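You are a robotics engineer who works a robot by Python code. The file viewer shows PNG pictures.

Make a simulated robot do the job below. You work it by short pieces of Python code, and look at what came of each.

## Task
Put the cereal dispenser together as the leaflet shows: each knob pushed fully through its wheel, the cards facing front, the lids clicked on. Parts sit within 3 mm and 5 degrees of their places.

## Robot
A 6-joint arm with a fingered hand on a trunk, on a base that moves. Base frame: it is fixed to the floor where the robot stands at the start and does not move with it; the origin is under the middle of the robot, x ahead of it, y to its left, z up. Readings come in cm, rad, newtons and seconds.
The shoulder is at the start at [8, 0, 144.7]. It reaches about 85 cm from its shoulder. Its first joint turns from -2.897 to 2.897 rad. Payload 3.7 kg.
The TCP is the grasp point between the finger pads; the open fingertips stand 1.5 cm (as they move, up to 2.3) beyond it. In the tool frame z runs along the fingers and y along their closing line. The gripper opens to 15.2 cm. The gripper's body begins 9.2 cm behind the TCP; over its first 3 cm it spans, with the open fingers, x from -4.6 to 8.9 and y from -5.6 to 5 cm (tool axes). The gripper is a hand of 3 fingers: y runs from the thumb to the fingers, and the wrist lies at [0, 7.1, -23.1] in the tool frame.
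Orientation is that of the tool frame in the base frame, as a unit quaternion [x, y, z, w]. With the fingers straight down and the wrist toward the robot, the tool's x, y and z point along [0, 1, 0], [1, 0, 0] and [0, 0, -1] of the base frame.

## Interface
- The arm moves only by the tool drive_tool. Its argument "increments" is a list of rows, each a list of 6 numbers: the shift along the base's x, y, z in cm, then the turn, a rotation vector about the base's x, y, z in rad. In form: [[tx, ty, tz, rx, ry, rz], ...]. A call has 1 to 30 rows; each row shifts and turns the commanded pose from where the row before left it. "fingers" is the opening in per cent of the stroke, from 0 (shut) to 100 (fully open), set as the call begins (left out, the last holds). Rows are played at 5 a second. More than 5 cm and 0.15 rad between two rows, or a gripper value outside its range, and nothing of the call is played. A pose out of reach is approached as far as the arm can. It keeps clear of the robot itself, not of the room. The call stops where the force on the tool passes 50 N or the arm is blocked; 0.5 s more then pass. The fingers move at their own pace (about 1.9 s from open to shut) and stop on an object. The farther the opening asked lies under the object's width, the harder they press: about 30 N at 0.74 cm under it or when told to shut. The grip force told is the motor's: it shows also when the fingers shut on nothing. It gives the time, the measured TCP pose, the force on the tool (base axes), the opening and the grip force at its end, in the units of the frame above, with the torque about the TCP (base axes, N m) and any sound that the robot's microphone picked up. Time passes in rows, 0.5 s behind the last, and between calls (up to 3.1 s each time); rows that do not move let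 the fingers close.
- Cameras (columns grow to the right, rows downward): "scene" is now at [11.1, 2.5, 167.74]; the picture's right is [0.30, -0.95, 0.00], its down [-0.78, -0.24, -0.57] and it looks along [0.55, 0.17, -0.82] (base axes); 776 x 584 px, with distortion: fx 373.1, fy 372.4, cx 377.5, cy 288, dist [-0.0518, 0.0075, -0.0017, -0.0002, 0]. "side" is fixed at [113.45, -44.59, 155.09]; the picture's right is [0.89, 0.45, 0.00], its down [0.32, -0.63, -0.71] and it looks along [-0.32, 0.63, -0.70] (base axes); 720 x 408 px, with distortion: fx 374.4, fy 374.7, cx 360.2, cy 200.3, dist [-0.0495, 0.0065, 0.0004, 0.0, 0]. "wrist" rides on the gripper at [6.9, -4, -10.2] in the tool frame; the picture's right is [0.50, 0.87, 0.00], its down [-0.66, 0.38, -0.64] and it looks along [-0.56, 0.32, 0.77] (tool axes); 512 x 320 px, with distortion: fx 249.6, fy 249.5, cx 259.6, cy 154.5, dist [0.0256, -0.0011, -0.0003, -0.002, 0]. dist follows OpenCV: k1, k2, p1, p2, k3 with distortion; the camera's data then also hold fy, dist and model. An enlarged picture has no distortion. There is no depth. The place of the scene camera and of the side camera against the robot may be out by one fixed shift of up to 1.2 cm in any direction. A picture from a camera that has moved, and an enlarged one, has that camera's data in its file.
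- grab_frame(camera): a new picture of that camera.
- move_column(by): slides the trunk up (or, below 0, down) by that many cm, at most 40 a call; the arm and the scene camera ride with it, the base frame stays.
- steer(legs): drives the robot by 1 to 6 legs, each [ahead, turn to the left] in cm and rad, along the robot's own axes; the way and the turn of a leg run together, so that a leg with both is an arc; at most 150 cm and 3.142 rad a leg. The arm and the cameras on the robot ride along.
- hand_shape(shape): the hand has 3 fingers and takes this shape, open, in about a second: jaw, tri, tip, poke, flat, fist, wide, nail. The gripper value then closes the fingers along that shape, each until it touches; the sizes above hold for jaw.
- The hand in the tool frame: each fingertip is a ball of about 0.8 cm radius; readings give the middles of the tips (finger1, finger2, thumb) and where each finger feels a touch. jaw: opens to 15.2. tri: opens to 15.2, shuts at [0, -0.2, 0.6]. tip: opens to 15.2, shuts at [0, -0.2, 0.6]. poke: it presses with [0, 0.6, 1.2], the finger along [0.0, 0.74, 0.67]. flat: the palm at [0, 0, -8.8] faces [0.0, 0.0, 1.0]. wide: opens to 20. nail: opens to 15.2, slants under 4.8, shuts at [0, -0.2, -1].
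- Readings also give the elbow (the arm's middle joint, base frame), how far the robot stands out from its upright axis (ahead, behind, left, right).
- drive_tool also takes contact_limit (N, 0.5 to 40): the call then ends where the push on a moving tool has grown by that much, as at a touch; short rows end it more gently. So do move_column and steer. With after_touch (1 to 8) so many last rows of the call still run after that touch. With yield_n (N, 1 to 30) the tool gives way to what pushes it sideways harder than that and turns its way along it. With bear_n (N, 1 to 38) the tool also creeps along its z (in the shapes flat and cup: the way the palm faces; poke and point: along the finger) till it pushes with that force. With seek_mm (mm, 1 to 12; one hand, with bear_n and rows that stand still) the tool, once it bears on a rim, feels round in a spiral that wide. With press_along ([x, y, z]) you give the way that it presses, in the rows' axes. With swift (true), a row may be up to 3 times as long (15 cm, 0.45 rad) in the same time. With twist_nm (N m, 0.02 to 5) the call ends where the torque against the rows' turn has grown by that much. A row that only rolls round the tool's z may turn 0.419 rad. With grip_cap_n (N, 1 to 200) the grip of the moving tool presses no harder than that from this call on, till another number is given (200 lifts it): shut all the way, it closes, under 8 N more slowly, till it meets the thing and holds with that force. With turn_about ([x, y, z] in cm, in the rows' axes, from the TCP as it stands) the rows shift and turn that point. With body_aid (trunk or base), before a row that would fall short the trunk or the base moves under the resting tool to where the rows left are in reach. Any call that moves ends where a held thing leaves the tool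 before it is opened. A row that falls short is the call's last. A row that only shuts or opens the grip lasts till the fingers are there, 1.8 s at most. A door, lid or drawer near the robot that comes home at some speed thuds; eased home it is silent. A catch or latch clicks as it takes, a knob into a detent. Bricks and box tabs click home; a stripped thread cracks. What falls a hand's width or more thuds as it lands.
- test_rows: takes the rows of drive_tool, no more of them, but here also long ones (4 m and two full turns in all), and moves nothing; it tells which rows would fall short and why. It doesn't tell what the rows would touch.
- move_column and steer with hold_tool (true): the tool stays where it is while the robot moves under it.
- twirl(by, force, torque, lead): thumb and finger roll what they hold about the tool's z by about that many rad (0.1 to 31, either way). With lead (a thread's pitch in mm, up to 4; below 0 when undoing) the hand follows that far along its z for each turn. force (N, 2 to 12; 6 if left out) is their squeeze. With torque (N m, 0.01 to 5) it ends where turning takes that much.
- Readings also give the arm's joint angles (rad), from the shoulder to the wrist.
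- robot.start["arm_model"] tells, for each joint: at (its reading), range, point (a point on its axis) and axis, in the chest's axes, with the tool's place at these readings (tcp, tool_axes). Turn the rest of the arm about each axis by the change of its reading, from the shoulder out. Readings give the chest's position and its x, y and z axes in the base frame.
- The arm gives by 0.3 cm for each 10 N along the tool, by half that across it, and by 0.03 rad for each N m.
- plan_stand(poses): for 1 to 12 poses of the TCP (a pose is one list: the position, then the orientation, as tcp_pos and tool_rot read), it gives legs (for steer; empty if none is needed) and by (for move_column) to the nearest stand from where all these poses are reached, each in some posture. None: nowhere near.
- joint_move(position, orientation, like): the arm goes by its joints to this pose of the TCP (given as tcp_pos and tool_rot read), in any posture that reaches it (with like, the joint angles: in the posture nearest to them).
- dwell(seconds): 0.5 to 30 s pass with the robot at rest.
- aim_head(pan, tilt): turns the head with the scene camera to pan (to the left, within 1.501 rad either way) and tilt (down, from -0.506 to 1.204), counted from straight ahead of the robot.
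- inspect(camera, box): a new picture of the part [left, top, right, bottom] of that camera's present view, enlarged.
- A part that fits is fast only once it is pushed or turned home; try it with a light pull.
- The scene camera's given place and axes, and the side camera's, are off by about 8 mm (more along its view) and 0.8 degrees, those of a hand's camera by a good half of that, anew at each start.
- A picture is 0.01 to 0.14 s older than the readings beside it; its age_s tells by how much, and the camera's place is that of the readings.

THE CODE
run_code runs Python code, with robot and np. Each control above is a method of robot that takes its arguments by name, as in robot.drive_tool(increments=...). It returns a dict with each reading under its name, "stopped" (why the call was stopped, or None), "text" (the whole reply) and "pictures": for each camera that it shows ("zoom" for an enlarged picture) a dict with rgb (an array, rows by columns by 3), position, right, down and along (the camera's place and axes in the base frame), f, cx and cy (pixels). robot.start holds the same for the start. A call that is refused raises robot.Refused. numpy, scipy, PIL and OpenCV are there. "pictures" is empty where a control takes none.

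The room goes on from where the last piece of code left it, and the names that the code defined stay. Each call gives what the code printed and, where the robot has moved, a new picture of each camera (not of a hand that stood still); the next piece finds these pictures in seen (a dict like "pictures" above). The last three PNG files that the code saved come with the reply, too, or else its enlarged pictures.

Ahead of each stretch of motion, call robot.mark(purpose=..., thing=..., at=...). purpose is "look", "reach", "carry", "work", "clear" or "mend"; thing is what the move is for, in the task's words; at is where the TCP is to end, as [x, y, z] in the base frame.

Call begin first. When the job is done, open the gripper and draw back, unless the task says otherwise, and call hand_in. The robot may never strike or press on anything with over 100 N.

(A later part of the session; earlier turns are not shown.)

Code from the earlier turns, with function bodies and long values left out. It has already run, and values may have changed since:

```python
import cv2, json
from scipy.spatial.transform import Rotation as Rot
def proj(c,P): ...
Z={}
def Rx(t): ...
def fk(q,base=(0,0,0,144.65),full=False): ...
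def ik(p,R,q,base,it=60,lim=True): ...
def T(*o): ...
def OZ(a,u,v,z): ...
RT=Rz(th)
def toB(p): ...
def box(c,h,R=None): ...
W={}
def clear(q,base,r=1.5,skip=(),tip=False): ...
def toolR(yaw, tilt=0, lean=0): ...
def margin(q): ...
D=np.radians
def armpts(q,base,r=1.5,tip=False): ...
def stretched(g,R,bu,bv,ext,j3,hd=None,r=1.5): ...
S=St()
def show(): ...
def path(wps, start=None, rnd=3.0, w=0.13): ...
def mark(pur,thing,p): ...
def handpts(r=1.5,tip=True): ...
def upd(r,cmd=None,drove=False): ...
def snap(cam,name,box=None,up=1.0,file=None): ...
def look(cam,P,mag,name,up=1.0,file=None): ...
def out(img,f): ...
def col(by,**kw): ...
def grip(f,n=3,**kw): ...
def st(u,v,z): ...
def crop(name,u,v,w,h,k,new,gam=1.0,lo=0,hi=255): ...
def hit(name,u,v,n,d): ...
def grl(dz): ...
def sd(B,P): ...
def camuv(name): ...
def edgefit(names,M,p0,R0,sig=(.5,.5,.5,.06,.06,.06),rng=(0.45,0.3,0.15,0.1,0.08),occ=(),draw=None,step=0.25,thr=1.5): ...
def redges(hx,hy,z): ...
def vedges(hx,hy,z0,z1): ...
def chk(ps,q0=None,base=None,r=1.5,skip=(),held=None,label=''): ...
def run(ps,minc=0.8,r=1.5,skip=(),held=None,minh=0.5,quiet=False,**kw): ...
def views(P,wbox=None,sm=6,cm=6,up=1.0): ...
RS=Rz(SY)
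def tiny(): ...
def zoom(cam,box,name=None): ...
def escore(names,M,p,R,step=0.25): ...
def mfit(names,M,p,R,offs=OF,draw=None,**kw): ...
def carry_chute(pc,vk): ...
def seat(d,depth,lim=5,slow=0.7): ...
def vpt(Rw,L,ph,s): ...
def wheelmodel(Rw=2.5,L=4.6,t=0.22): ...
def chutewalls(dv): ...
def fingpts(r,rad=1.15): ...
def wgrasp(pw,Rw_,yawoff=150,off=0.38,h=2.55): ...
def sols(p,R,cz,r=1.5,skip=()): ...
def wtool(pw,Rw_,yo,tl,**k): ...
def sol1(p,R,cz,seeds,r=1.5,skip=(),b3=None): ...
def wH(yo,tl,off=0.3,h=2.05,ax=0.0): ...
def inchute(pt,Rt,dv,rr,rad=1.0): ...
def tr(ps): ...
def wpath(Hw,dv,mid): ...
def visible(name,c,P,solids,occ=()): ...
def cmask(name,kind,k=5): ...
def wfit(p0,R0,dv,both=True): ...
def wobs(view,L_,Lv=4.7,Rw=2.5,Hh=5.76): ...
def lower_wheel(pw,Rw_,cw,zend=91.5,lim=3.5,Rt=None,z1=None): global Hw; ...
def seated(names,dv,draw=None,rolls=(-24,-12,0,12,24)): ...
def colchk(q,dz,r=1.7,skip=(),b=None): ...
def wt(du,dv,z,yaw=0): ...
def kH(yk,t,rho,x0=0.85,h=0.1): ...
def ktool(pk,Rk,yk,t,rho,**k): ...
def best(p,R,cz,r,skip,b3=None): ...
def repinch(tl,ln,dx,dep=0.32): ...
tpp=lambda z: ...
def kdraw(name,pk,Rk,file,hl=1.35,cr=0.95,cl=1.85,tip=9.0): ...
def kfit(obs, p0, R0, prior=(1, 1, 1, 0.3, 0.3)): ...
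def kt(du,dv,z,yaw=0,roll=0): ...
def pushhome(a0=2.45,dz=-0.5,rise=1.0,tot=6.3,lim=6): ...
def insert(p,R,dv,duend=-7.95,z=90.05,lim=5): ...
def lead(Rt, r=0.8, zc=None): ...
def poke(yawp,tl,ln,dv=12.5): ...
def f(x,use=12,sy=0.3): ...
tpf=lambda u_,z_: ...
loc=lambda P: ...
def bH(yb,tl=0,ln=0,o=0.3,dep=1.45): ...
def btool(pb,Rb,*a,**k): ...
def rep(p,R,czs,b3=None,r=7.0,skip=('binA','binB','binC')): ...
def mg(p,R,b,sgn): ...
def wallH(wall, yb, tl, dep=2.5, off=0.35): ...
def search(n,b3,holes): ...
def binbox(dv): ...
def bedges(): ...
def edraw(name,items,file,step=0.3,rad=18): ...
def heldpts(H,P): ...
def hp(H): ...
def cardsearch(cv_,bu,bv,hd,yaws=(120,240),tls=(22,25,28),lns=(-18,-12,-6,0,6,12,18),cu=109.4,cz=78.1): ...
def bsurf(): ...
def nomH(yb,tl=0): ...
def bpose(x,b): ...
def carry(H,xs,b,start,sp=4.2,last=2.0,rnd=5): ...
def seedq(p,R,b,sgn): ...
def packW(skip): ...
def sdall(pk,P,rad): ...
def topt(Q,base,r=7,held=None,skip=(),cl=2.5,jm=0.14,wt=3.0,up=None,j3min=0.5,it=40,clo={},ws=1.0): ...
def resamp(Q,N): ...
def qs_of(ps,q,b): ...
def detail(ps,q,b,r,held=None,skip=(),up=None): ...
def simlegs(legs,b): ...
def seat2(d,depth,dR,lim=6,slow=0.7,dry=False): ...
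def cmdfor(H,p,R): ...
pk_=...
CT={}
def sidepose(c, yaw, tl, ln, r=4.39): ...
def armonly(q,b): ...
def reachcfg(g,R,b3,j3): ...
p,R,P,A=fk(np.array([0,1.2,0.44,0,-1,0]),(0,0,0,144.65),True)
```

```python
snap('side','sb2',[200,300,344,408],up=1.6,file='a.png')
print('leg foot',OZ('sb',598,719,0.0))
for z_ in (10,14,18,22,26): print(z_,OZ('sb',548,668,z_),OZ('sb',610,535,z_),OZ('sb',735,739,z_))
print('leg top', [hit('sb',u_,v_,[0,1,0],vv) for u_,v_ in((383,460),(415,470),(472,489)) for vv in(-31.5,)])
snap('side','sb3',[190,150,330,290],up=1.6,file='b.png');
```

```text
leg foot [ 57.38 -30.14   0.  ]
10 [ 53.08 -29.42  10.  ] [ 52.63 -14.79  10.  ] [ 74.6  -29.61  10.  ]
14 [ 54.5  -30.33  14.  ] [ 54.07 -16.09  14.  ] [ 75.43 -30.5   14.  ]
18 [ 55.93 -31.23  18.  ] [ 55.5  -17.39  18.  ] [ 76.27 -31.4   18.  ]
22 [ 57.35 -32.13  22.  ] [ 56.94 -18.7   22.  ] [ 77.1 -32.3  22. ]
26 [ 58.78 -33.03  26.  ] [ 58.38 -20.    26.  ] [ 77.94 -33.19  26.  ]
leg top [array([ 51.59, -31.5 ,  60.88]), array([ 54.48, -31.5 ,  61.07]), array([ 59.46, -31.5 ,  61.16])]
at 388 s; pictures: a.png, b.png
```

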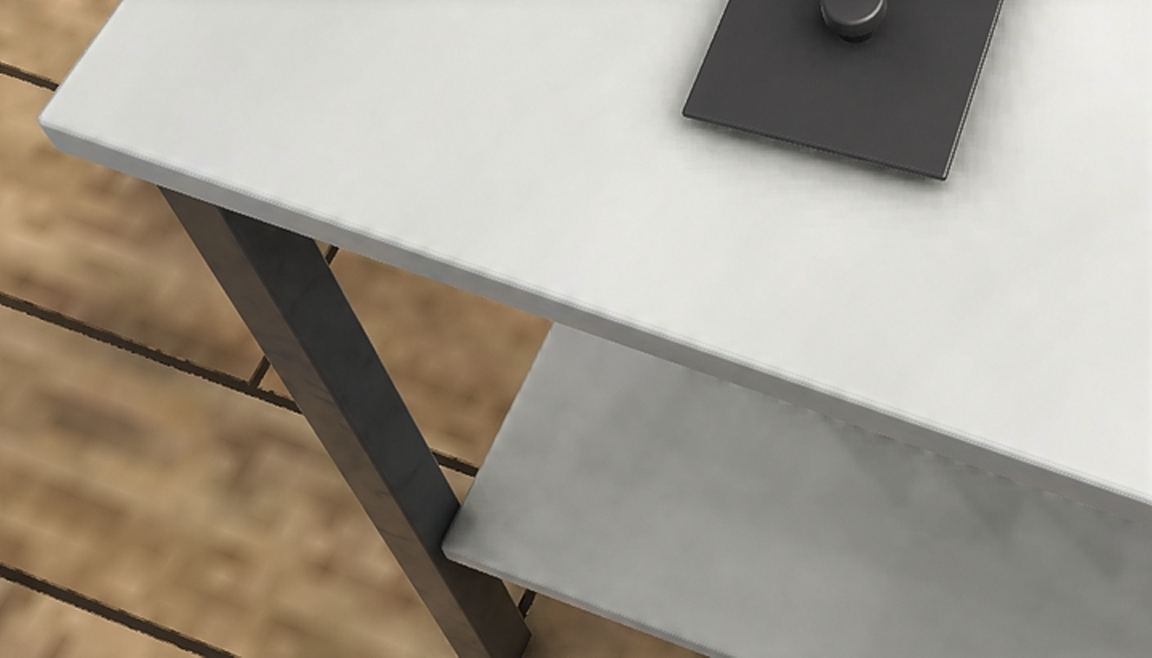

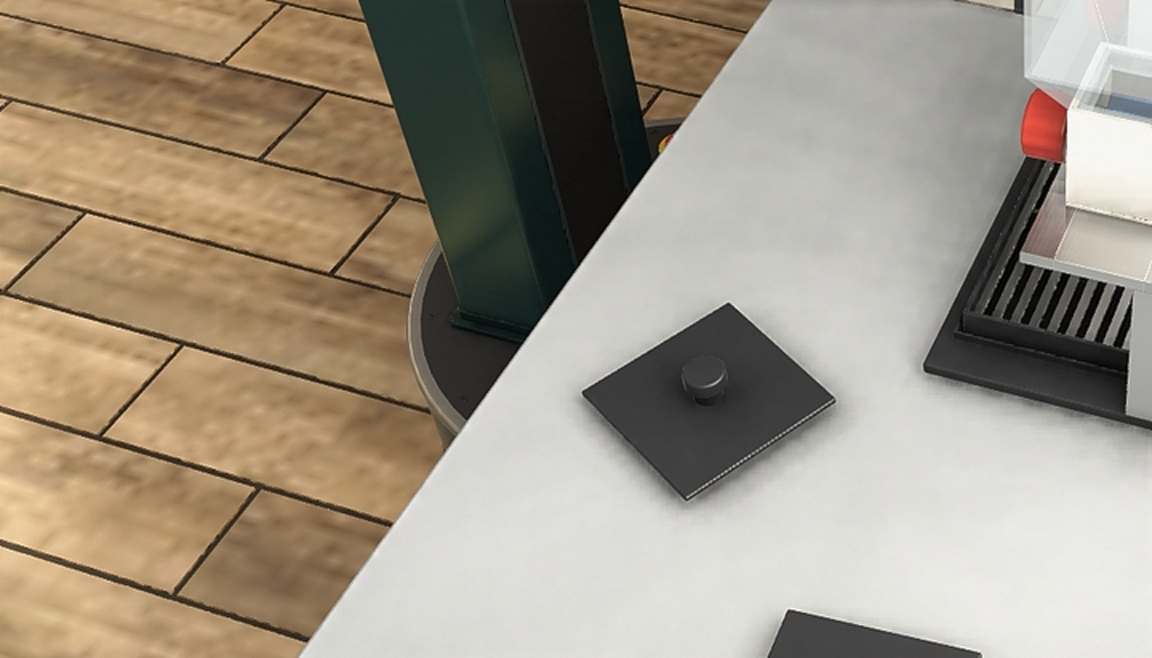

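```python
W['rack']=box([109.45,49.9,74.3],(2.2,11.4,0.3))
for cn in 'ygp': W['pk'+cn]=box([109.48,CT[cn][1],75.1],(0.6,3.35,0.5))
W.pop('cards',None)
def clist(q,b,r,skip=(),n=5):
    pk=packW(skip); P,rad=armpts(q,b,r,True); d=sdall(pk,P,rad); i=np.argsort(d)[:n]; return [(pk[0][k],round(float(d[k]),1)) for k in i]
for tl in(18,21,24):
    for ln in(-4,0,4):
        g,R=sidepose(CT['y']-[0,0,0.6],120,tl,ln)
        for q,b_ in reachcfg(g,R,S.base[:3],0.07):
            print(tl,ln,round(b_[3],1),np.round(q,2),clist(q,b_,4.7),armonly(q,b_),colchk(q,25,4.7,('table','rack','pky','pkg','leaf'),b_))
```

```text
18 -4 114.3 [-0.06  1.28  0.07 -0.94 -0.91 -1.51] [('table', 1.3), ('leaf', 1.5), ('pkg', 1.6), ('pky', 1.8), ('shelf', 1.9)] (7.5, 5.1, 23.0) (1.87, 'shelf', np.float64(0.0))
18 0 115.0 [-0.04  1.28  0.07 -0.86 -0.87 -1.53] [('table', 1.3), ('shelf', 1.8), ('leaf', 1.9), ('pkg', 1.9), ('back', 1.9)] (8.09, 5.51, 23.0) (1.76, 'shelf', np.float64(0.0))
18 4 115.6 [-0.01  1.27  0.07 -0.78 -0.84 -1.56] [('table', 1.3), ('shelf', 1.7), ('pky', 1.8), ('back', 1.8), ('pkg', 2.2)] (8.54, 5.84, 23.0) (1.73, 'shelf', np.float64(0.0))
21 -4 117.1 [-0.06  1.22  0.07 -1.02 -0.84 -1.39] [('table', 1.0), ('shelf', 1.3), ('back', 1.5), ('leaf', 1.5), ('pkg', 1.7)] (8.18, 5.1, 23.0) (1.31, 'shelf', np.float64(0.0))
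21 0 117.8 [-0.04  1.21  0.07 -0.95 -0.8  -1.41] [('table', 1.0), ('shelf', 1.3), ('back', 1.4), ('pkg', 1.9), ('leaf', 2.0)] (8.75, 5.56, 23.0) (1.27, 'shelf', np.float64(0.0))
21 4 118.4 [-0.01  1.21  0.07 -0.86 -0.76 -1.44] [('table', 1.0), ('shelf', 1.3), ('back', 1.3), ('pky', 1.8), ('pkg', 2.2)] (9.19, 5.93, 23.0) (1.27, 'shelf', np.float64(0.0))
24 -4 119.2 [-0.06  1.17  0.07 -1.11 -0.79 -1.26] [('table', 0.6), ('shelf', 0.8), ('back', 0.9), ('leaf', 1.4), ('pkg', 1.7)] (8.55, 5.02, 23.0) (0.84, 'shelf', np.float64(0.0))
24 0 119.9 [-0.04  1.17  0.07 -1.04 -0.75 -1.29] [('table', 0.6), ('shelf', 0.8), ('back', 0.8), ('leaf', 1.9), ('pkg', 2.0)] (9.12, 5.5, 23.0) (0.84, 'shelf', np.float64(0.0))
24 4 120.4 [-0.02  1.16  0.07 -0.95 -0.71 -1.32] [('table', 0.6), ('back', 0.8), ('shelf', 0.9), ('pky', 1.8), ('BL', 2.2)] (9.53, 5.86, 23.0) (0.84, 'back', np.float64(0.0))
at 388 s; pictures: none, as the robot has not moved
```

```python
b=S.base
for cn,dv in(('y',12.5),('p',0),('g',-12.5)):
    for yaw,tl,ln in((120,24,5),(120,36,10),(240,24,-8),(240,36,-8)):
        g,R=sidepose(st(-6.05,dv,104),yaw,tl,ln); o=[]
        for cz in(130,138,147):
            bb=b[:3]+(cz,); q,ok=seedq(g,R,bb,-1 if yaw==120 else 1)
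            o.append((cz,round(margin(q),2),round(q[2],2),round(q[4],2),round(q[5],2),clist(q,bb,4.7,('BL','BM','BR','HL','HM','HR'),1)[0]) if ok else None)
        print(cn,yaw,tl,o)
g,R=sidepose(CT['y']-[1.3,0,0.78],120,17,5); (qy,by),=reachcfg(g,R,S.base[:3],0.07); print(qy,by,clist(qy,by,4.7),armonly(qy,by))
print(fk(qy,b))
```

```text
y 120 24 [(130, 0.09, np.float64(2.36), np.float64(-1.92), np.float64(-2.45), ('leaf', 4.9)), (138, 0.3, np.float64(2.26), np.float64(-1.62), np.float64(-2.32), ('leaf', 4.9)), (147, 0.5, np.float64(2.06), np.float64(-1.29), np.float64(-2.19), ('leaf', 4.9))]
y 120 36 [(130, 0.11, np.float64(2.46), np.float64(-1.72), np.float64(-2.26), ('leaf', 4.3)), (138, 0.25, np.float64(2.31), np.float64(-1.38), np.float64(-2.16), ('leaf', 4.3)), (147, 0.49, np.float64(2.08), np.float64(-1.03), np.float64(-2.05), ('leaf', 4.3))]
y 240 24 [None, (138, 0.16, np.float64(2.17), np.float64(-1.85), np.float64(1.93), ('leaf', 5.1)), (147, 0.4, np.float64(1.98), np.float64(-1.6), np.float64(1.69), ('leaf', 5.1))]
y 240 36 [(130, 0.15, np.float64(2.35), np.float64(-1.85), np.float64(1.98), ('leaf', 4.5)), (138, 0.35, np.float64(2.22), np.float64(-1.66), np.float64(1.71), ('leaf', 4.5)), (147, 0.57, np.float64(1.99), np.float64(-1.44), np.float64(1.44), ('leaf', 4.5))]
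p 120 24 [(130, 0.23, np.float64(2.18), np.float64(-1.78), np.float64(-2.56), ('leaf', 8.3)), (138, 0.47, np.float64(2.08), np.float64(-1.5), np.float64(-2.53), ('P2', 9.0)), (147, 0.5, np.float64(1.89), np.float64(-1.18), np.float64(-2.5), ('P2', 9.0))]
p 120 36 [(130, 0.33, np.float64(2.24), np.float64(-1.6), np.float64(-2.42), ('Km', 8.7)), (138, 0.45, np.float64(2.11), np.float64(-1.3), np.float64(-2.44), ('Km', 8.7)), (147, 0.54, np.float64(1.89), np.float64(-0.96), np.float64(-2.47), ('Km', 8.7))]
p 240 24 [None, (138, 0.08, np.float64(1.89), np.float64(-1.92), np.float64(1.69), ('P2', 8.8)), (147, 0.27, np.float64(1.7), np.float64(-1.73), np.float64(1.45), ('P2', 8.8))]
p 240 36 [(130, 0.1, np.float64(2.04), np.float64(-1.91), np.float64(1.76), ('Km', 8.7)), (138, 0.22, np.float64(1.92), np.float64(-1.79), np.float64(1.51), ('Km', 8.7)), (147, 0.38, np.float64(1.7), np.float64(-1.63), np.float64(1.23), ('Km', 8.7))]
g 120 24 [(130, 0.31, np.float64(1.83), np.float64(-1.58), np.float64(-2.69), ('P3', 9.0)), (138, 0.28, np.float64(1.74), np.float64(-1.35), np.float64(-2.72), ('P3', 9.0)), (147, 0.25, np.float64(1.55), np.float64(-1.06), np.float64(-2.75), ('P3', 9.0))]
g 120 36 [(130, 0.41, np.float64(1.87), np.float64(-1.44), np.float64(-2.59), ('Kr', 8.7)), (138, 0.34, np.float64(1.75), np.float64(-1.2), np.float64(-2.66), ('Kr', 8.7)), (147, 0.23, np.float64(1.53), np.float64(-0.91), np.float64(-2.77), ('Kr', 8.7))]
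g 240 24 [None, (138, 0.09, np.float64(1.43), np.float64(-1.92), np.float64(1.41), ('P3', 8.8)), (147, 0.26, np.float64(1.22), np.float64(-1.75), np.float64(1.17), ('P3', 8.8))]
g 240 36 [(130, 0.08, np.float64(1.58), np.float64(-1.93), np.float64(1.47), ('Kr', 8.6)), (138, 0.17, np.float64(1.46), np.float64(-1.83), np.float64(1.25), ('Kr', 8.6)), (147, 0.32, np.float64(1.21), np.float64(-1.69), np.float64(0.98), ('Kr', 8.6))]
[-0.01  1.22  0.07 -0.78 -0.8  -1.54] (np.float64(30.422374457069015), np.float64(45.681234326332756), np.float64(0.006205978257274591), np.float64(118.79962181990882)) [('shelf', 0.6), ('back', 0.7), ('table', 1.2), ('pky', 1.6), ('BL', 1.9)] (9.84, 6.54, 23.0)
(array([105.93,  42.2 , 106.9 ]), array([[-0.83, -0.48,  0.29],
       [-0.48,  0.88,  0.08],
       [-0.3 , -0.07, -0.95]]))
at 388 s; pictures: none, as the robot has not moved
```

```python
gF,RF=sidepose(CT['y']-[0,0,0.78],120,20,5); (qF,bF),=reachcfg(gF,RF,S.base[:3],0.08); print(qF,bF[3],clist(qF,bF,4.7),armonly(qF,bF))
for tl in(15,16,17):
    g,R=sidepose(CT['y']-[1.25,0,0.78],120,tl,5); (qy,by),=reachcfg(g,R,S.base[:3],0.08); print(tl,qy,by[3],clist(qy,by,4.7),armonly(qy,by))
g,R=sidepose(CT['y']-[1.25,0,0.78],120,15.5,5); (qy,by),=reachcfg(g,R,S.base[:3],0.08)
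for lift,rr in (([0,0,6],8.4),([3,2,9],8.4)):
    ql,ok=ik(S.cp+lift,S.cR,S.q,b); print(ok,ql)
    for t in np.linspace(0,1,9):
        q=ql+(qy-ql)*t; print('  ',np.round(fk(q,b)[0],1),clist(q,b,rr,n=2))
```

```text
[-0.01  1.22  0.08 -0.81 -0.78 -1.5 ] 117.52666127640657 [('table', 0.9), ('shelf', 1.4), ('back', 1.4), ('pky', 1.5), ('BL', 2.1)] (8.8, 5.74, 23.0)
15 [-0.01  1.26  0.08 -0.73 -0.86 -1.62] 116.75785274790402 [('shelf', 1.0), ('back', 1.1), ('table', 1.5), ('pky', 1.5), ('pkg', 2.1)] (9.14, 6.26, 23.0)
16 [-0.01  1.24  0.08 -0.75 -0.83 -1.58] 117.79415397887585 [('shelf', 0.8), ('back', 0.9), ('table', 1.4), ('pky', 1.5), ('BL', 2.1)] (9.43, 6.34, 23.0)
17 [-0.01  1.22  0.08 -0.78 -0.81 -1.55] 118.72512836516376 [('shelf', 0.6), ('back', 0.7), ('table', 1.2), ('pky', 1.6), ('BL', 2.0)] (9.66, 6.41, 23.0)
True [ 0.15  0.58  1.77 -0.26 -1.63 -2.86]
   [ 88.1  35.6 114.3] [('BL', 3.9), ('BM', 5.0)]
   [ 92.1  35.8 113.4] [('BL', 2.2), ('BM', 4.5)]
   [ 95.6  36.2 112.4] [('BL', 1.0), ('BM', 5.0)]
   [ 98.7  36.6 111.5] [('BL', -0.1), ('BM', 5.9)]
   [101.3  37.2 110.7] [('BL', -1.2), ('BM', 7.1)]
   [103.4  38.1 110. ] [('BL', 0.6), ('BM', 8.5)]
   [104.9  39.1 109.4] [('BL', 2.2), ('BM', 9.7)]
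   [105.8  40.5 108.9] [('BL', 3.1), ('BM', 9.6)]
   [106.   42.2 108.5] [('BL', 3.7), ('BM', 9.6)]
True [ 0.1   0.7   1.66 -0.3  -1.65 -2.83]
   [ 91.1  37.6 117.3] [('BL', 6.4), ('BM', 8.1)]
   [ 94.6  37.7 116.2] [('BL', 5.0), ('BM', 7.8)]
   [ 97.6  37.9 115.1] [('BL', 3.6), ('BM', 7.7)]
   [100.3  38.2 113.9] [('BL', 2.2), ('BM', 8.0)]
   [102.5  38.5 112.7] [('BL', 0.9), ('BM', 8.5)]
   [104.2  39.1 111.5] [('BL', 1.4), ('BM', 9.7)]
   [105.4  39.8 110.4] [('BL', 2.6), ('BM', 11.0)]
   [106.   40.9 109.4] [('BL', 3.3), ('BM', 10.3)]
   [106.   42.2 108.5] [('BL', 3.7), ('BM', 9.6)]
at 388 s; pictures: none, as the robot has not moved
```

```python
ph,Rh=fk(qy,b); print(ph)
pp=ph+[-0.2,0,4.0]
s0=(S.cp.copy(),S.cR); 
ps=[s0,(S.cp+[0,0,0.1],S.cR),(S.cp+[0,0,0.15],S.cR)]
ps+=path([(S.cp+[0,0,6.0],S.cR,2.2),(np.array([98,40,116.0]),toolR(D(130),D(10),D(3)),4.0),(pp,Rh,3.5)],start=ps[-1],rnd=2.5)
detail(ps,S.q,b,8.4); ql=chk(ps,r=8.4)
for t in np.linspace(0,1,6):
    q=ql+(qy-ql)*t; print('  ',np.round(fk(q,b)[0],1),clist(q,b,8.4,n=2))
```

```text
[105.98  42.19 108.47]
[ 88.1  35.6 108.3] yaw 149 tilt 3 m 0.19 j3 1.68  (0.34, 'BL') 
[ 88.1  35.6 108.4] yaw 149 tilt 3 m 0.19 j3 1.68  (0.39, 'BL') 
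[ 88.1  35.6 108.5] yaw 149 tilt 3 m 0.19 j3 1.68  (0.42, 'BL') 
[ 88.1  35.6 109.4] yaw 149 tilt 3 m 0.18 j3 1.70  (0.92, 'BL') 
[ 88.1  35.6 111.4] yaw 149 tilt 3 m 0.17 j3 1.73  (1.66, 'BL') 
[ 88.3  35.7 113.2] yaw 149 tilt 3 m 0.16 j3 1.74  (2.8, 'BL') 
[ 89.8  36.3 114.5] yaw 146 tilt 4 m 0.22 j3 1.70  (3.45, 'BL') 
[ 92.8  37.7 115.1] yaw 140 tilt 6 m 0.37 j3 1.58  (3.55, 'BL') 
[ 95.9  39.1 115.6] yaw 134 tilt 9 m 0.48 j3 1.44  (3.71, 'BL') 
[ 98.9  40.2 115.5] yaw 128 tilt 11 m 0.54 j3 1.28  (3.22, 'BL') 
[101.6  41.  114.3] yaw 124 tilt 13 m 0.64 j3 1.09  (1.82, 'BL') 
[104.4  41.8 113.1] yaw 121 tilt 15 m 0.76 j3 0.84  (2.3, 'BL') 
[105.8  42.2 112.5] yaw 119 tilt 16 m 0.63 j3 0.67  (3.62, 'BL') 
 rows 13 bad [] margin 0.16 jump 0.25 clear (0.34, 'BL', 0)  q [-0.01  1.05  0.67 -0.58 -1.16 -1.89]
   [105.8  42.2 112.5] [('BL', 3.6), ('BM', 12.6)]
   [106.3  42.  111.6] [('BL', 4.0), ('BM', 12.1)]
   [106.5  41.9 110.8] [('BL', 4.2), ('BM', 11.5)]
   [106.6  41.9 110. ] [('BL', 4.2), ('BM', 10.9)]
   [106.4  42.  109.2] [('BL', 4.0), ('BM', 10.3)]
   [106.   42.2 108.5] [('BL', 3.7), ('BM', 9.6)]
at 388 s; pictures: none, as the robot has not moved
```

```python
ps=[s0,(S.cp+[0,0,0.1],S.cR),(S.cp+[0,0,0.15],S.cR)]
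ps+=path([(S.cp+[0,0,6.0],S.cR,2.2),(np.array([100.5,40.7,116.6]),toolR(D(128),D(11),D(3)),4.0),(pp,Rh,3.5)],start=ps[-1],rnd=2.5)
chk(ps[5:],r=8.4)
mark('reach','yellow card',gF)
run(ps,r=8.4,minc=0.2,fingers=100)
print(S.pm-fk(S.q,S.base)[0],S.q)
look('side',st(0,0,102),3.2,'bd',1.8); edraw('bd',[(bedges(),st(0,dv,109.1),RS,(255,0,0)) for dv in(-12.5,0,12.5)],'c.png',step=0.9,rad=14);
```

```text
rows 8 bad [] margin 0.15 jump 0.23 clear (2.6, 'BL', 6)  q [-0.01  1.05  0.67 -0.58 -1.16 -1.89]
 rows 13 bad [] margin 0.15 jump 0.23 clear (0.34, 'BL', 0)  q [-0.01  1.05  0.67 -0.58 -1.16 -1.89]
stop: None | p [105.81  42.23 112.49] ang [119.97  15.34   5.31] F [0.  0.  0.1] M [ 0.01 -0.   -0.01] w 15.07 g 0.0 
   q [-0.    1.06  0.66 -0.57 -1.16 -1.89] base [ 30.42  45.69   0.01 147.51] cmd [105.78  42.19 112.47]
   fingertips: [[7.3, 4.17, 0.6], [-7.28, 4.19, 0.66], [-0.03, -8.37, 0.62]] | joints allow a turn about the tool's z of: [0.175, -0.873]
[ 0.04  0.17 -0.04] [-0.    1.06  0.66 -0.57 -1.16 -1.89]
at 392 s; pictures: scene, wrist, side, c.png
```

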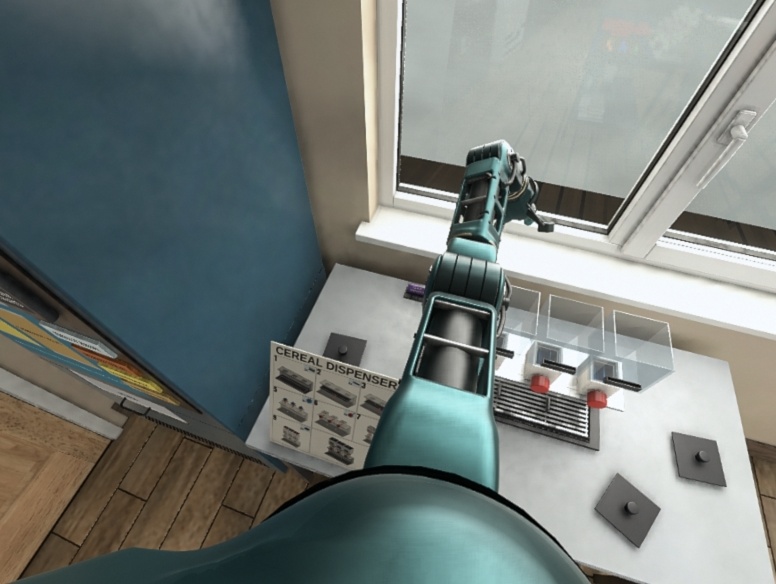

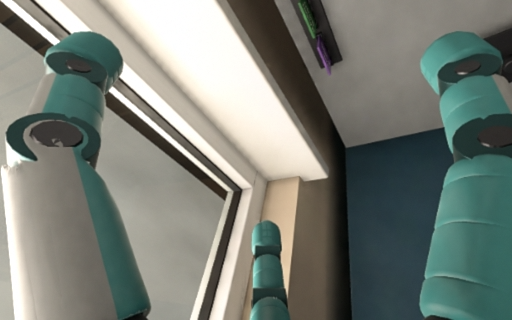

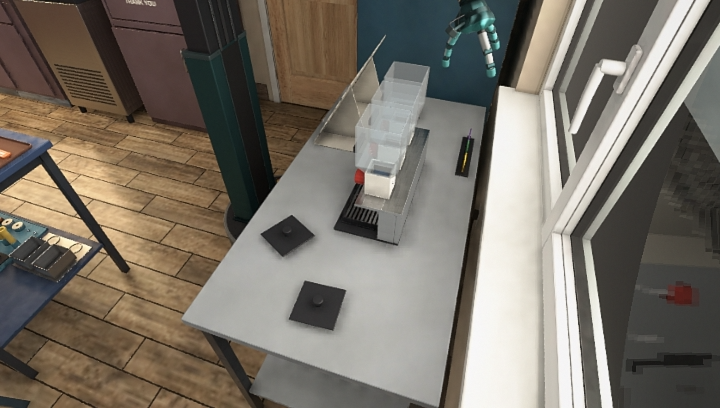

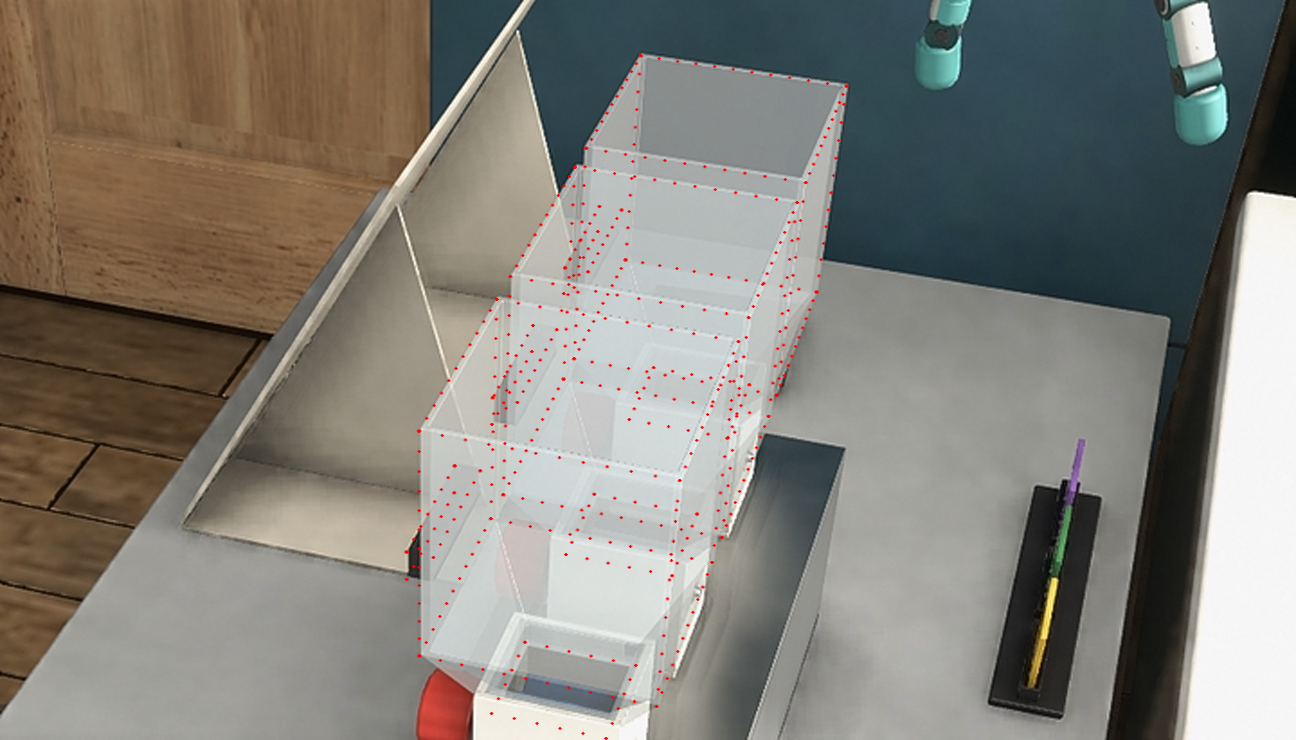

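```python
def jmove(q,b=None,dp=(0,0,0)):
    b=S.base if b is None else b
    p,R=fk(q,b); p=p+dp
    r=robot.joint_move(position=[float(x) for x in toB(p)],orientation=[float(x) for x in Rot.from_matrix(RT@R).as_quat()],like=[float(x) for x in np.r_[q[:2],0,q[2:]]])
    upd(r,None if r['stopped'] else (p,R)); show(); return r
print(toB(S.pm),S.r['tcp_pos'],Rot.from_matrix(RT@S.R).as_quat(),S.r['tool_rot'])
try:
    r=jmove(qy); print(r['text'])
except robot.Refused as e: print('refused',e)
```

```text
[ 97.71  58.71 112.47] [97.71, 58.71, 112.47] [-0.33  0.93  0.02  0.14] [-0.326, 0.935, 0.021, 0.139]
stop: None | p [106.02  42.25 108.46] ang [120.06  15.45   4.92] F [-0.64 -0.81  0.8 ] M [-0.02 -0.03  0.01] w 15.07 g 0.0 
   q [-0.01  1.11  0.38 -0.66 -0.98 -1.74] base [ 30.42  45.69   0.01 147.51] cmd [105.98  42.2  108.45]
   fingertips: [[7.3, 4.17, 0.6], [-7.28, 4.19, 0.66], [-0.03, -8.37, 0.62]]
t: 393.1
tcp_pos: [97.9, 58.7, 108.47]
tool_rot: [-0.327, 0.934, 0.018, 0.139]
wrist_force: [-0.5, -0.9, 0.8]
moment: [-0.02, -0.03, 0.01]
width: 15.07
grasp_force: 0.0
shape: jaw
fingertips: [[7.3, 4.17, 0.6], [-7.28, 4.19, 0.66], [-0.03, -8.37, 0.62]]
joint angles: [-0.007, 1.114, 0.0, 0.382, -0.656, -0.977, -1.738]
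elbow: [62.43, 56.73, 135.75]
trunk travel left (down, up): [-83.6, 0.4]
robot x, y, heading: [22.73, 49.92, 0.17]
stands out: [81.2, 26.8, 30.4, 30.4]
chest position: [22.7, 49.96, 147.49]
chest axes: [[0.9861, 0.166, -0.0001], [-0.166, 0.9861, 0.0], [0.0001, 0.0, 1.0]]
head pan, tilt: [0.302, 0.963]
at 393 s; pictures: scene, wrist, side
```

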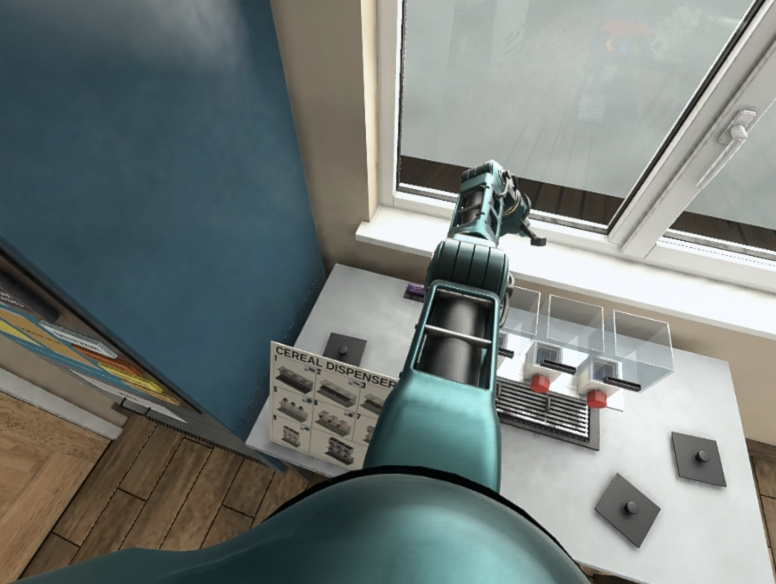

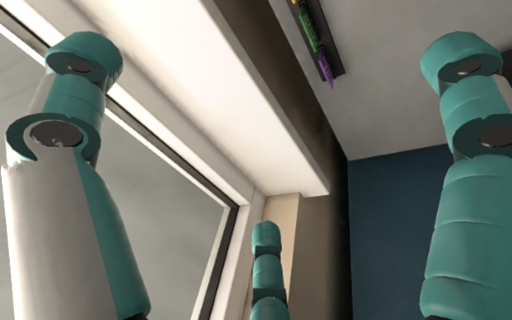

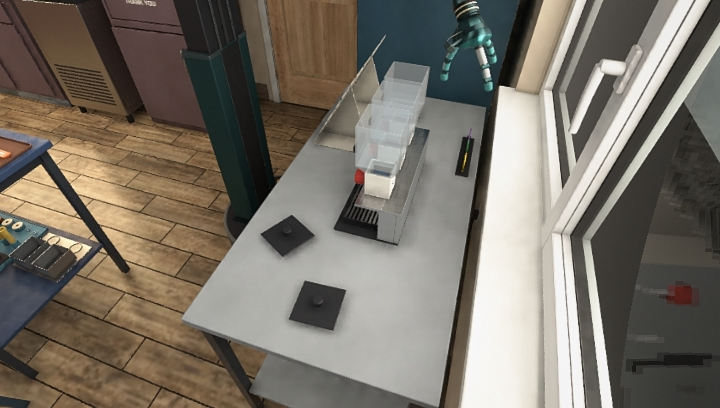

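```python
b=S.base
gF,RF=sidepose(CT['y']-[0,0,0.78],120,20,5); (qF,bF),=reachcfg(gF,RF,S.base[:3],0.16); print(qF,bF[3],clist(qF,bF,4.7),armonly(qF,bF))
g,R=sidepose(CT['y']-[1.25,0,0.78],120,15.5,5); (qy,by),=reachcfg(g,R,S.base[:3],0.16); print(qy,by[3],fk(qy,b)[0])
for j3 in(0.2,0.25,0.3):
    (q_,b_),=reachcfg(gF,RF,S.base[:3],j3) or [(None,None)]
    if q_ is not None: print(j3,b_[3],armonly(q_,b_))
try:
    r=jmove(qy); print(r['joint angles'],r['elbow'])
except robot.Refused as e: print('refused',e)
```

```text
[-0.01  1.18  0.16 -0.78 -0.81 -1.53] 117.9705077413959 [('table', 0.9), ('leaf', 1.3), ('shelf', 1.4), ('back', 1.4), ('pky', 1.5)] (7.82, 4.93, 23.0)
[-0.01  1.21  0.15 -0.72 -0.87 -1.63] 117.76489063702721 [105.97  42.19 107.98]
0.2 118.07572681082847 (7.39, 4.59, 23.0)
0.25 118.10029729065518 (6.32, 3.8, 23.0)
0.3 118.00631260936811 (5.71, 3.39, 23.0)
stop: None | p [106.05  42.25 108.03] ang [120.08  15.48   4.95] F [-0.63  0.51 -0.7 ] M [0.01 0.03 0.  ] w 15.07 g 0.0 
   q [-0.01  1.13  0.33 -0.67 -0.95 -1.71] base [ 30.42  45.69   0.01 147.49] cmd [105.97  42.19 107.98]
   fingertips: [[7.3, 4.17, 0.6], [-7.28, 4.19, 0.66], [-0.03, -8.37, 0.62]]
[-0.007, 1.133, 0.0, 0.325, -0.672, -0.946, -1.709] [62.67, 56.93, 136.06]
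at 394 s; pictures: scene, wrist, side
```

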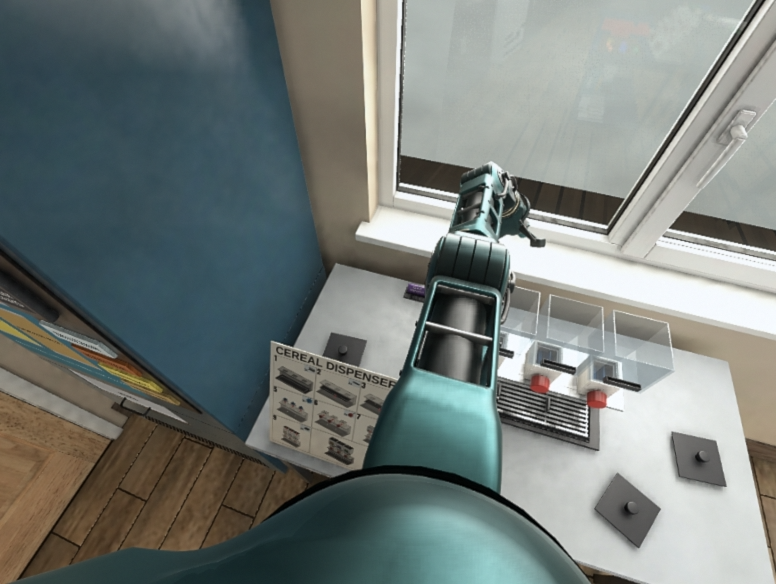

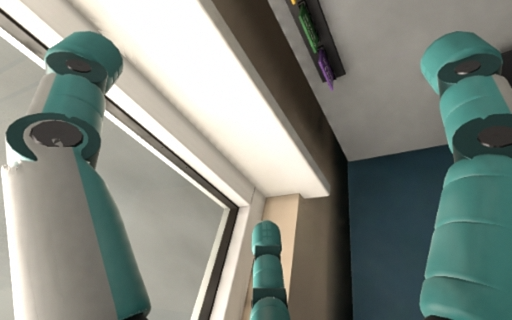

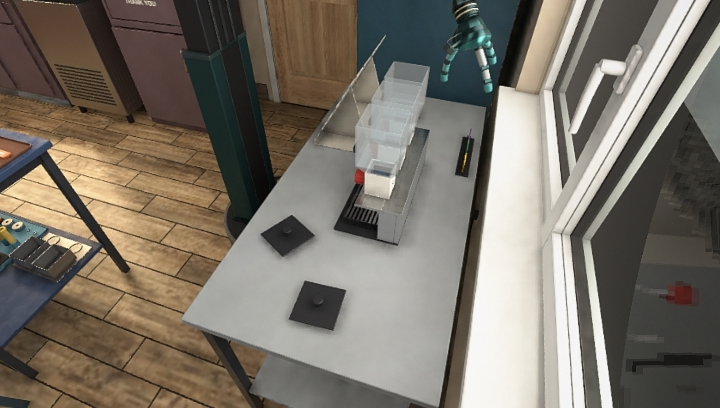

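```python
r=grip(51,2); print(r['joint angles'],r['elbow'])
print(colchk(S.q,-20,4.8))
r=col(-20); print(r['joint angles'],r['elbow'])
p,R,P,A=fk(S.q,S.base,True); print(np.array(P))
look('side',[76,46,109],3,'ad',1.8,'a.png');
```

```text
stop: None | p [106.03  42.28 107.95] ang [120.05  15.64   4.86] F [-1.5   0.75  0.4 ] M [-0.01  0.03  0.01] w 7.71 g 0.1 
   q [-0.01  1.14  0.3  -0.68 -0.93 -1.7 ] base [ 30.42  45.69   0.01 147.47] cmd [105.97  42.19 107.98]
   mean force: [-0.11, -0.1, -0.1] | fingertips: [[3.99, 2.31, 0.63], [-4.0, 2.37, 0.59], [0.02, -4.7, 0.61]] | joints allow a turn about the tool's z of: [0.0, -0.873]
[-0.007, 1.141, 0.0, 0.302, -0.679, -0.934, -1.696] [62.77, 56.67, 136.61]
(2.26, 'BL', np.float64(-20.0))
stop: None | p [106.02  42.19  88.14] ang [120.13  15.52   4.89] F [-0.41  0.57 -0.1 ] M [0.03 0.01 0.04] w 7.72 g 0.0 
   q [-0.01  1.14  0.3  -0.68 -0.94 -1.7 ] base [ 30.42  45.69   0.01 127.68] cmd [105.97  42.19  87.98]
   fingertips: [[3.99, 2.31, 0.63], [-4.0, 2.37, 0.59], [0.02, -4.7, 0.61]]
[-0.007, 1.141, 0.0, 0.302, -0.679, -0.935, -1.698] [62.37, 56.83, 116.7]
[[ 38.41  45.75 137.51]
 [ 38.41  45.75 127.69]
 [ 70.9   46.17 116.66]
 [ 78.76  46.27 112.11]
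 [ 96.41  46.51 109.85]
 [100.02  43.02 104.97]]
at 399 s; pictures: scene, wrist, side, a.png
```

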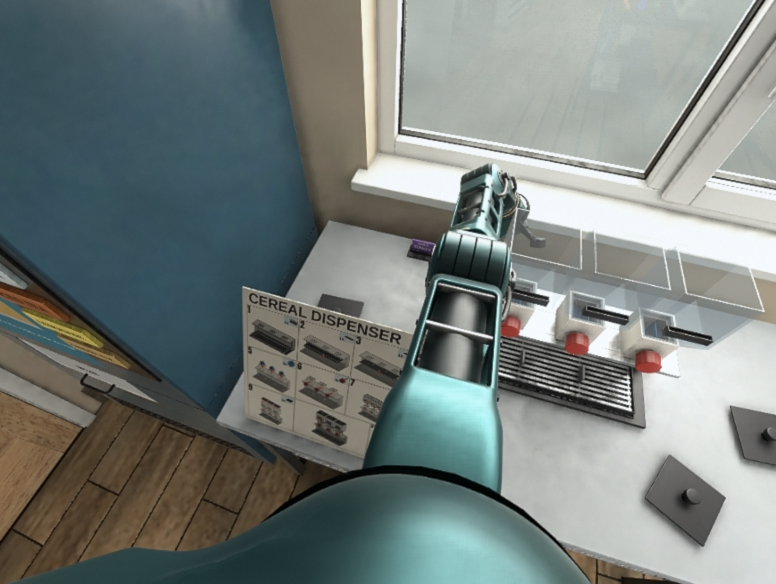

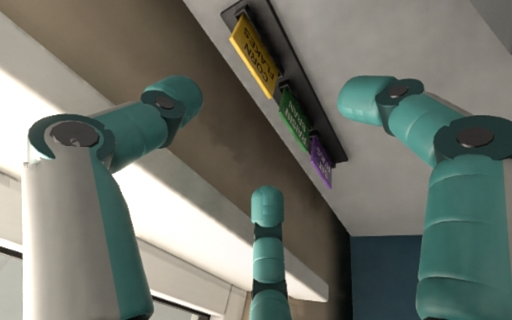

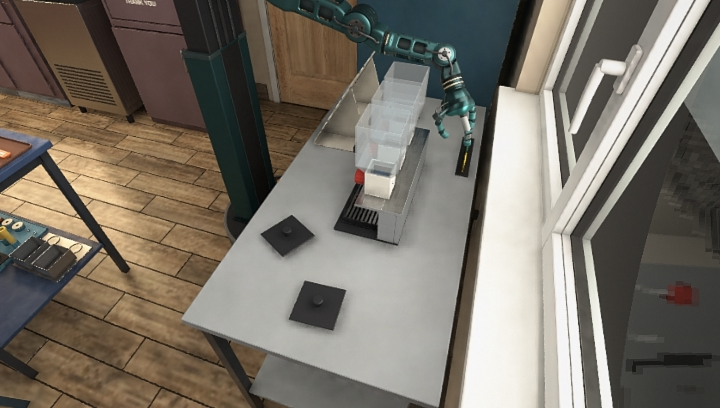

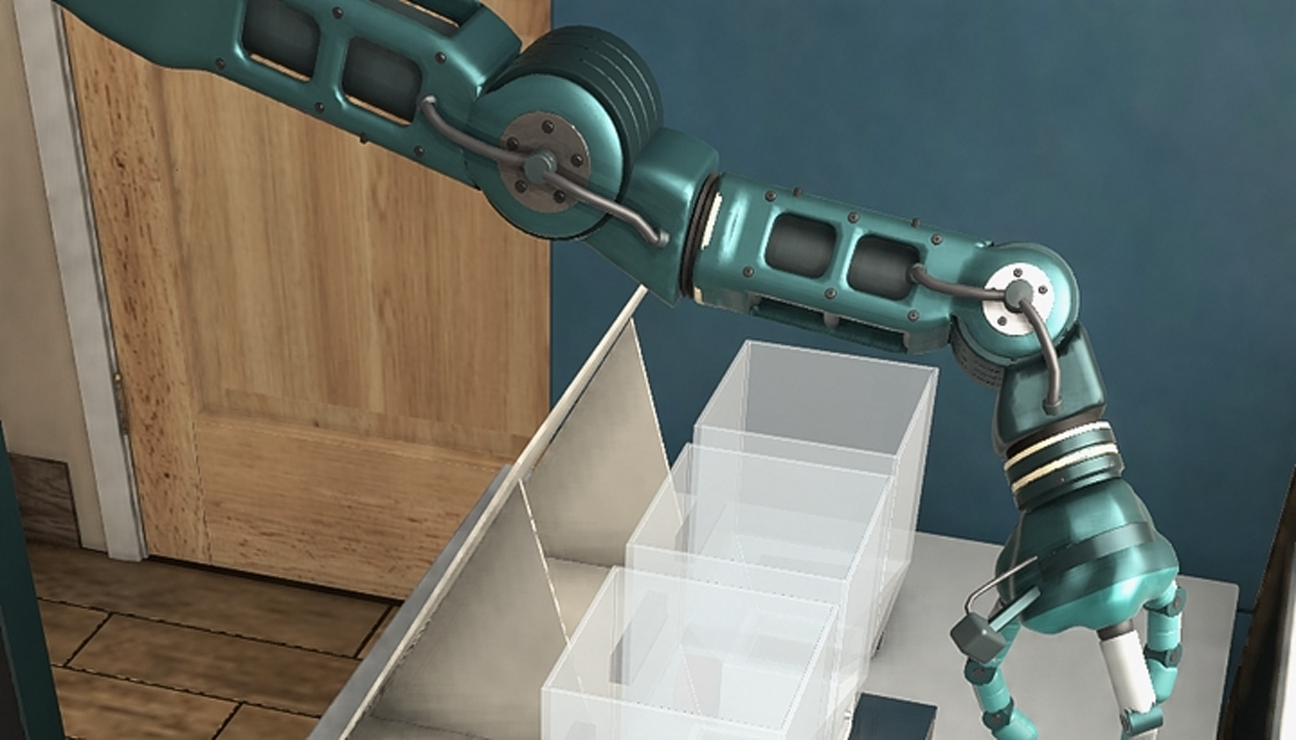

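```python
look('side',[73,44,113],6,'ad2',1.8)
c=camuv('ad2'); img=np.ascontiguousarray(Z['ad2']['rgb']).copy()
th=np.linspace(0,2*np.pi,60)
for rad,dv,colr in((4.4,-3.5,(255,0,0)),(4.4,3.5,(255,255,0)),(5.5,0,(255,0,255))):
    Pc=P[2]+np.c_[rad*np.cos(th),np.full(60,dv),rad*np.sin(th)]
    for u_,v_ in proj(c,Pc): cv2.circle(img,(int(u_),int(v_)),2,colr,-1)
for u_,v_ in proj(c,np.array([P[2],P[3],P[2]+[0,-4.5,0]])): cv2.circle(img,(int(u_),int(v_)),5,(0,255,0),-1)
out(img,'a.png')
for n_,u_,v_,vv in(('housing bottom',555,240,42.3),('housing left',466,150,42.3),('link start',585,240,43.2),('link corner',676,304,43.2),('upper arm under',478,188,42.8),('upper arm under2',215,70,42.8),('forearm under',712,307,46),('forearm under 2',925,353,46)):
    print(n_,hit('ad',u_,v_,[0,1,0],vv))
```

```text
housing bottom [ 71.54  42.3  112.39]
housing left [ 66.47  42.3  116.56]
link start [ 73.    43.2  112.24]
link corner [ 78.35  43.2  109.4 ]
upper arm under [ 66.93  42.8  114.43]
upper arm under2 [ 51.7   42.8  118.89]
forearm under [ 79.76  46.   108.28]
forearm under 2 [ 92.11  46.   107.4 ]
at 399 s; pictures: a.png
```

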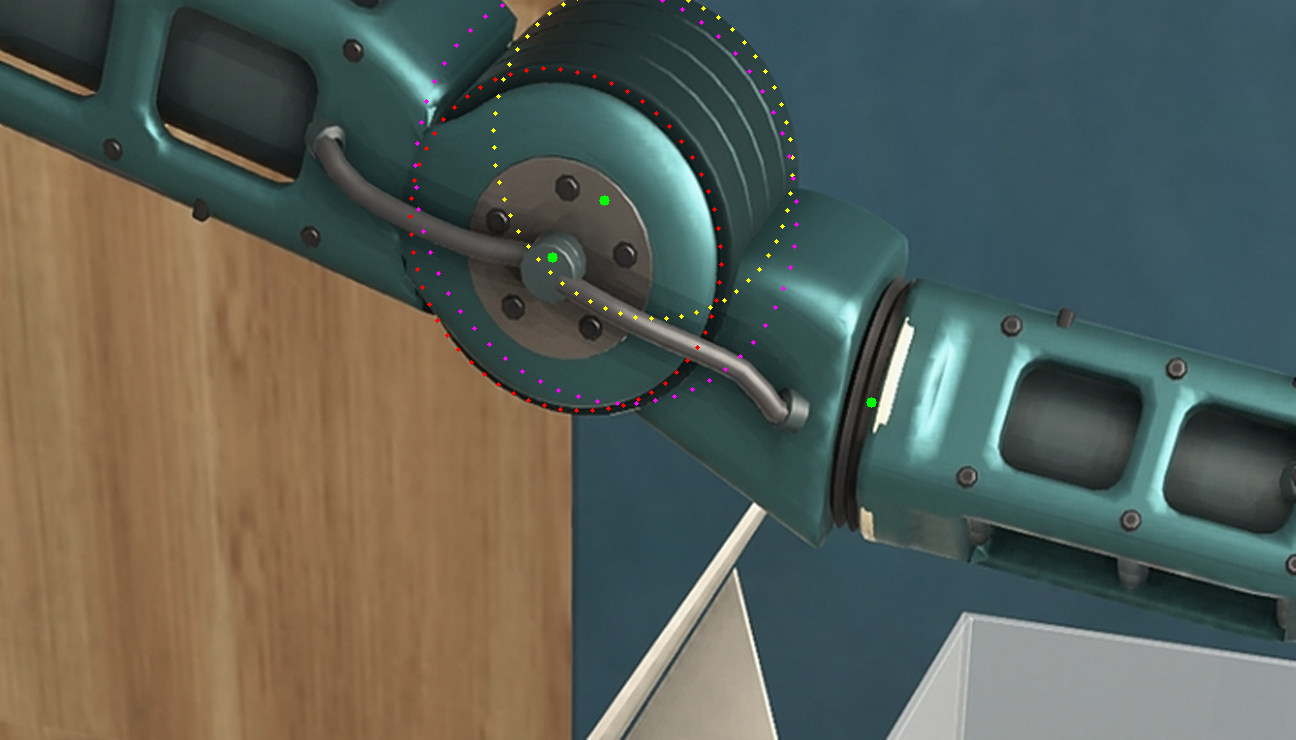

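```python
def armpts(q,base,r=1.5,tip=False):
    p,R,P,A=fk(q,base,True); H_,hr=handpts(r,tip)
    pts=[p+H_@R.T];rad=[hr]
    t=np.linspace(0,1,15); pts.append(P[1]+(P[2]-P[1])*t[:,None]); rad.append(np.full(15,4.45))
    pts.append([P[2]+A[2]*1.8,P[2]-A[2]*1.8]); rad.append([4.5,4.5])
    t=np.linspace(0,1,5); pts.append(P[2]+(P[3]-P[2])*t[:,None]); rad.append(np.full(5,3.9))
    t=np.linspace(0,1,10); pts.append(P[3]+(P[4]-P[3])*t[:,None]); rad.append(np.full(10,3.8))
    pts.append([P[4]+A[4]*1.2,P[4]-A[4]*1.2]); rad.append([3.8,3.8])
    return np.vstack(pts),np.concatenate(rad)
Ecard=redges(0.15,3.0,0)+vedges(0.15,3.0,0,-3.4)
snap('wrist','w1',[170,0,400,200],up=1.6); edraw('w1',[(Ecard,CT[k],np.eye(3),(255,0,0)) for k in 'ygp'],'a.png',step=0.5,rad=14)
for tl in(20,22,24):
  for ln in(5,7):
    g,R=sidepose(CT['y']-[0,0,0.78],120,tl,ln); (q_,b_),=reachcfg(g,R,S.base[:3],0.30); print(tl,ln,round(b_[3],2),clist(q_,b_,4.65,n=7))
print(clist(S.q,S.base[:3]+(S.base[3]-9.95,),4.65,n=7))
```

```text
20 5 118.0 [('table', 0.9), ('leaf', 1.2), ('shelf', 1.4), ('back', 1.4), ('pky', 1.5), ('BL', 2.0), ('pkg', 2.1)]
20 7 118.16 [('table', 0.9), ('BL', 1.3), ('pky', 1.4), ('leaf', 1.4), ('back', 1.4), ('shelf', 1.4), ('pkg', 2.3)]
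22 5 119.52 [('table', 0.7), ('back', 1.1), ('shelf', 1.1), ('leaf', 1.3), ('pky', 1.5), ('BL', 1.8), ('pkg', 2.1)]
22 7 119.68 [('table', 0.7), ('BL', 1.1), ('back', 1.1), ('shelf', 1.2), ('pky', 1.4), ('leaf', 1.4), ('pkg', 2.3)]
24 5 120.77 [('table', 0.5), ('back', 0.8), ('shelf', 0.9), ('leaf', 1.1), ('pky', 1.5), ('BL', 1.7), ('pkg', 2.1)]
24 7 120.93 [('table', 0.5), ('back', 0.8), ('shelf', 1.0), ('BL', 1.0), ('leaf', 1.2), ('pky', 1.4), ('pkg', 2.3)]
[('shelf', 0.9), ('back', 1.0), ('table', 1.4), ('pky', 1.5), ('leaf', 1.7), ('BL', 2.0), ('pkg', 2.1)]
at 399 s; pictures: a.png
```

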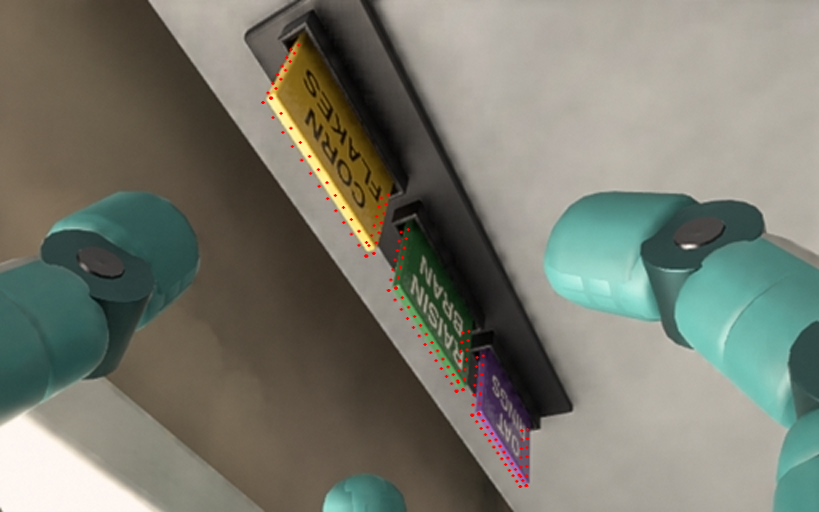

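```python
pc=S.p+S.R@[7.4,-4.3,-11.0]; print(pc)
look('side',[99,38,92],6,'ad3',1.8); c=camuv('ad3'); img=np.ascontiguousarray(Z['ad3']['rgb']).copy()
Pq,rq=armpts(S.q,S.base,4.65,True)
for P_,r_ in zip(Pq[:31],rq[:31]):
    u_,v_=proj(c,P_[None])[0]; cv2.circle(img,(int(u_),int(v_)),int(r_*c['f']/((P_-c['position'])@c['along'])),(255,0,0),1,cv2.LINE_AA)
for u_,v_ in proj(c,np.linspace([96.15,2.7,86.95],[96.15,42.7,86.95],40)): cv2.circle(img,(int(u_),int(v_)),2,(0,255,0),-1)
for u_,v_ in proj(c,np.linspace(pc,pc-[0,0,9.95],10)): cv2.circle(img,(int(u_),int(v_)),2,(255,255,0),-1)
for u_,v_ in proj(c,np.linspace([96.15,pc[1],86.95],[96.15,pc[1],100],10)): cv2.circle(img,(int(u_),int(v_)),2,(0,255,0),-1)
out(img,'a.png')
```

```text
[98.99 33.98 96.94]
at 399 s; pictures: a.png
```

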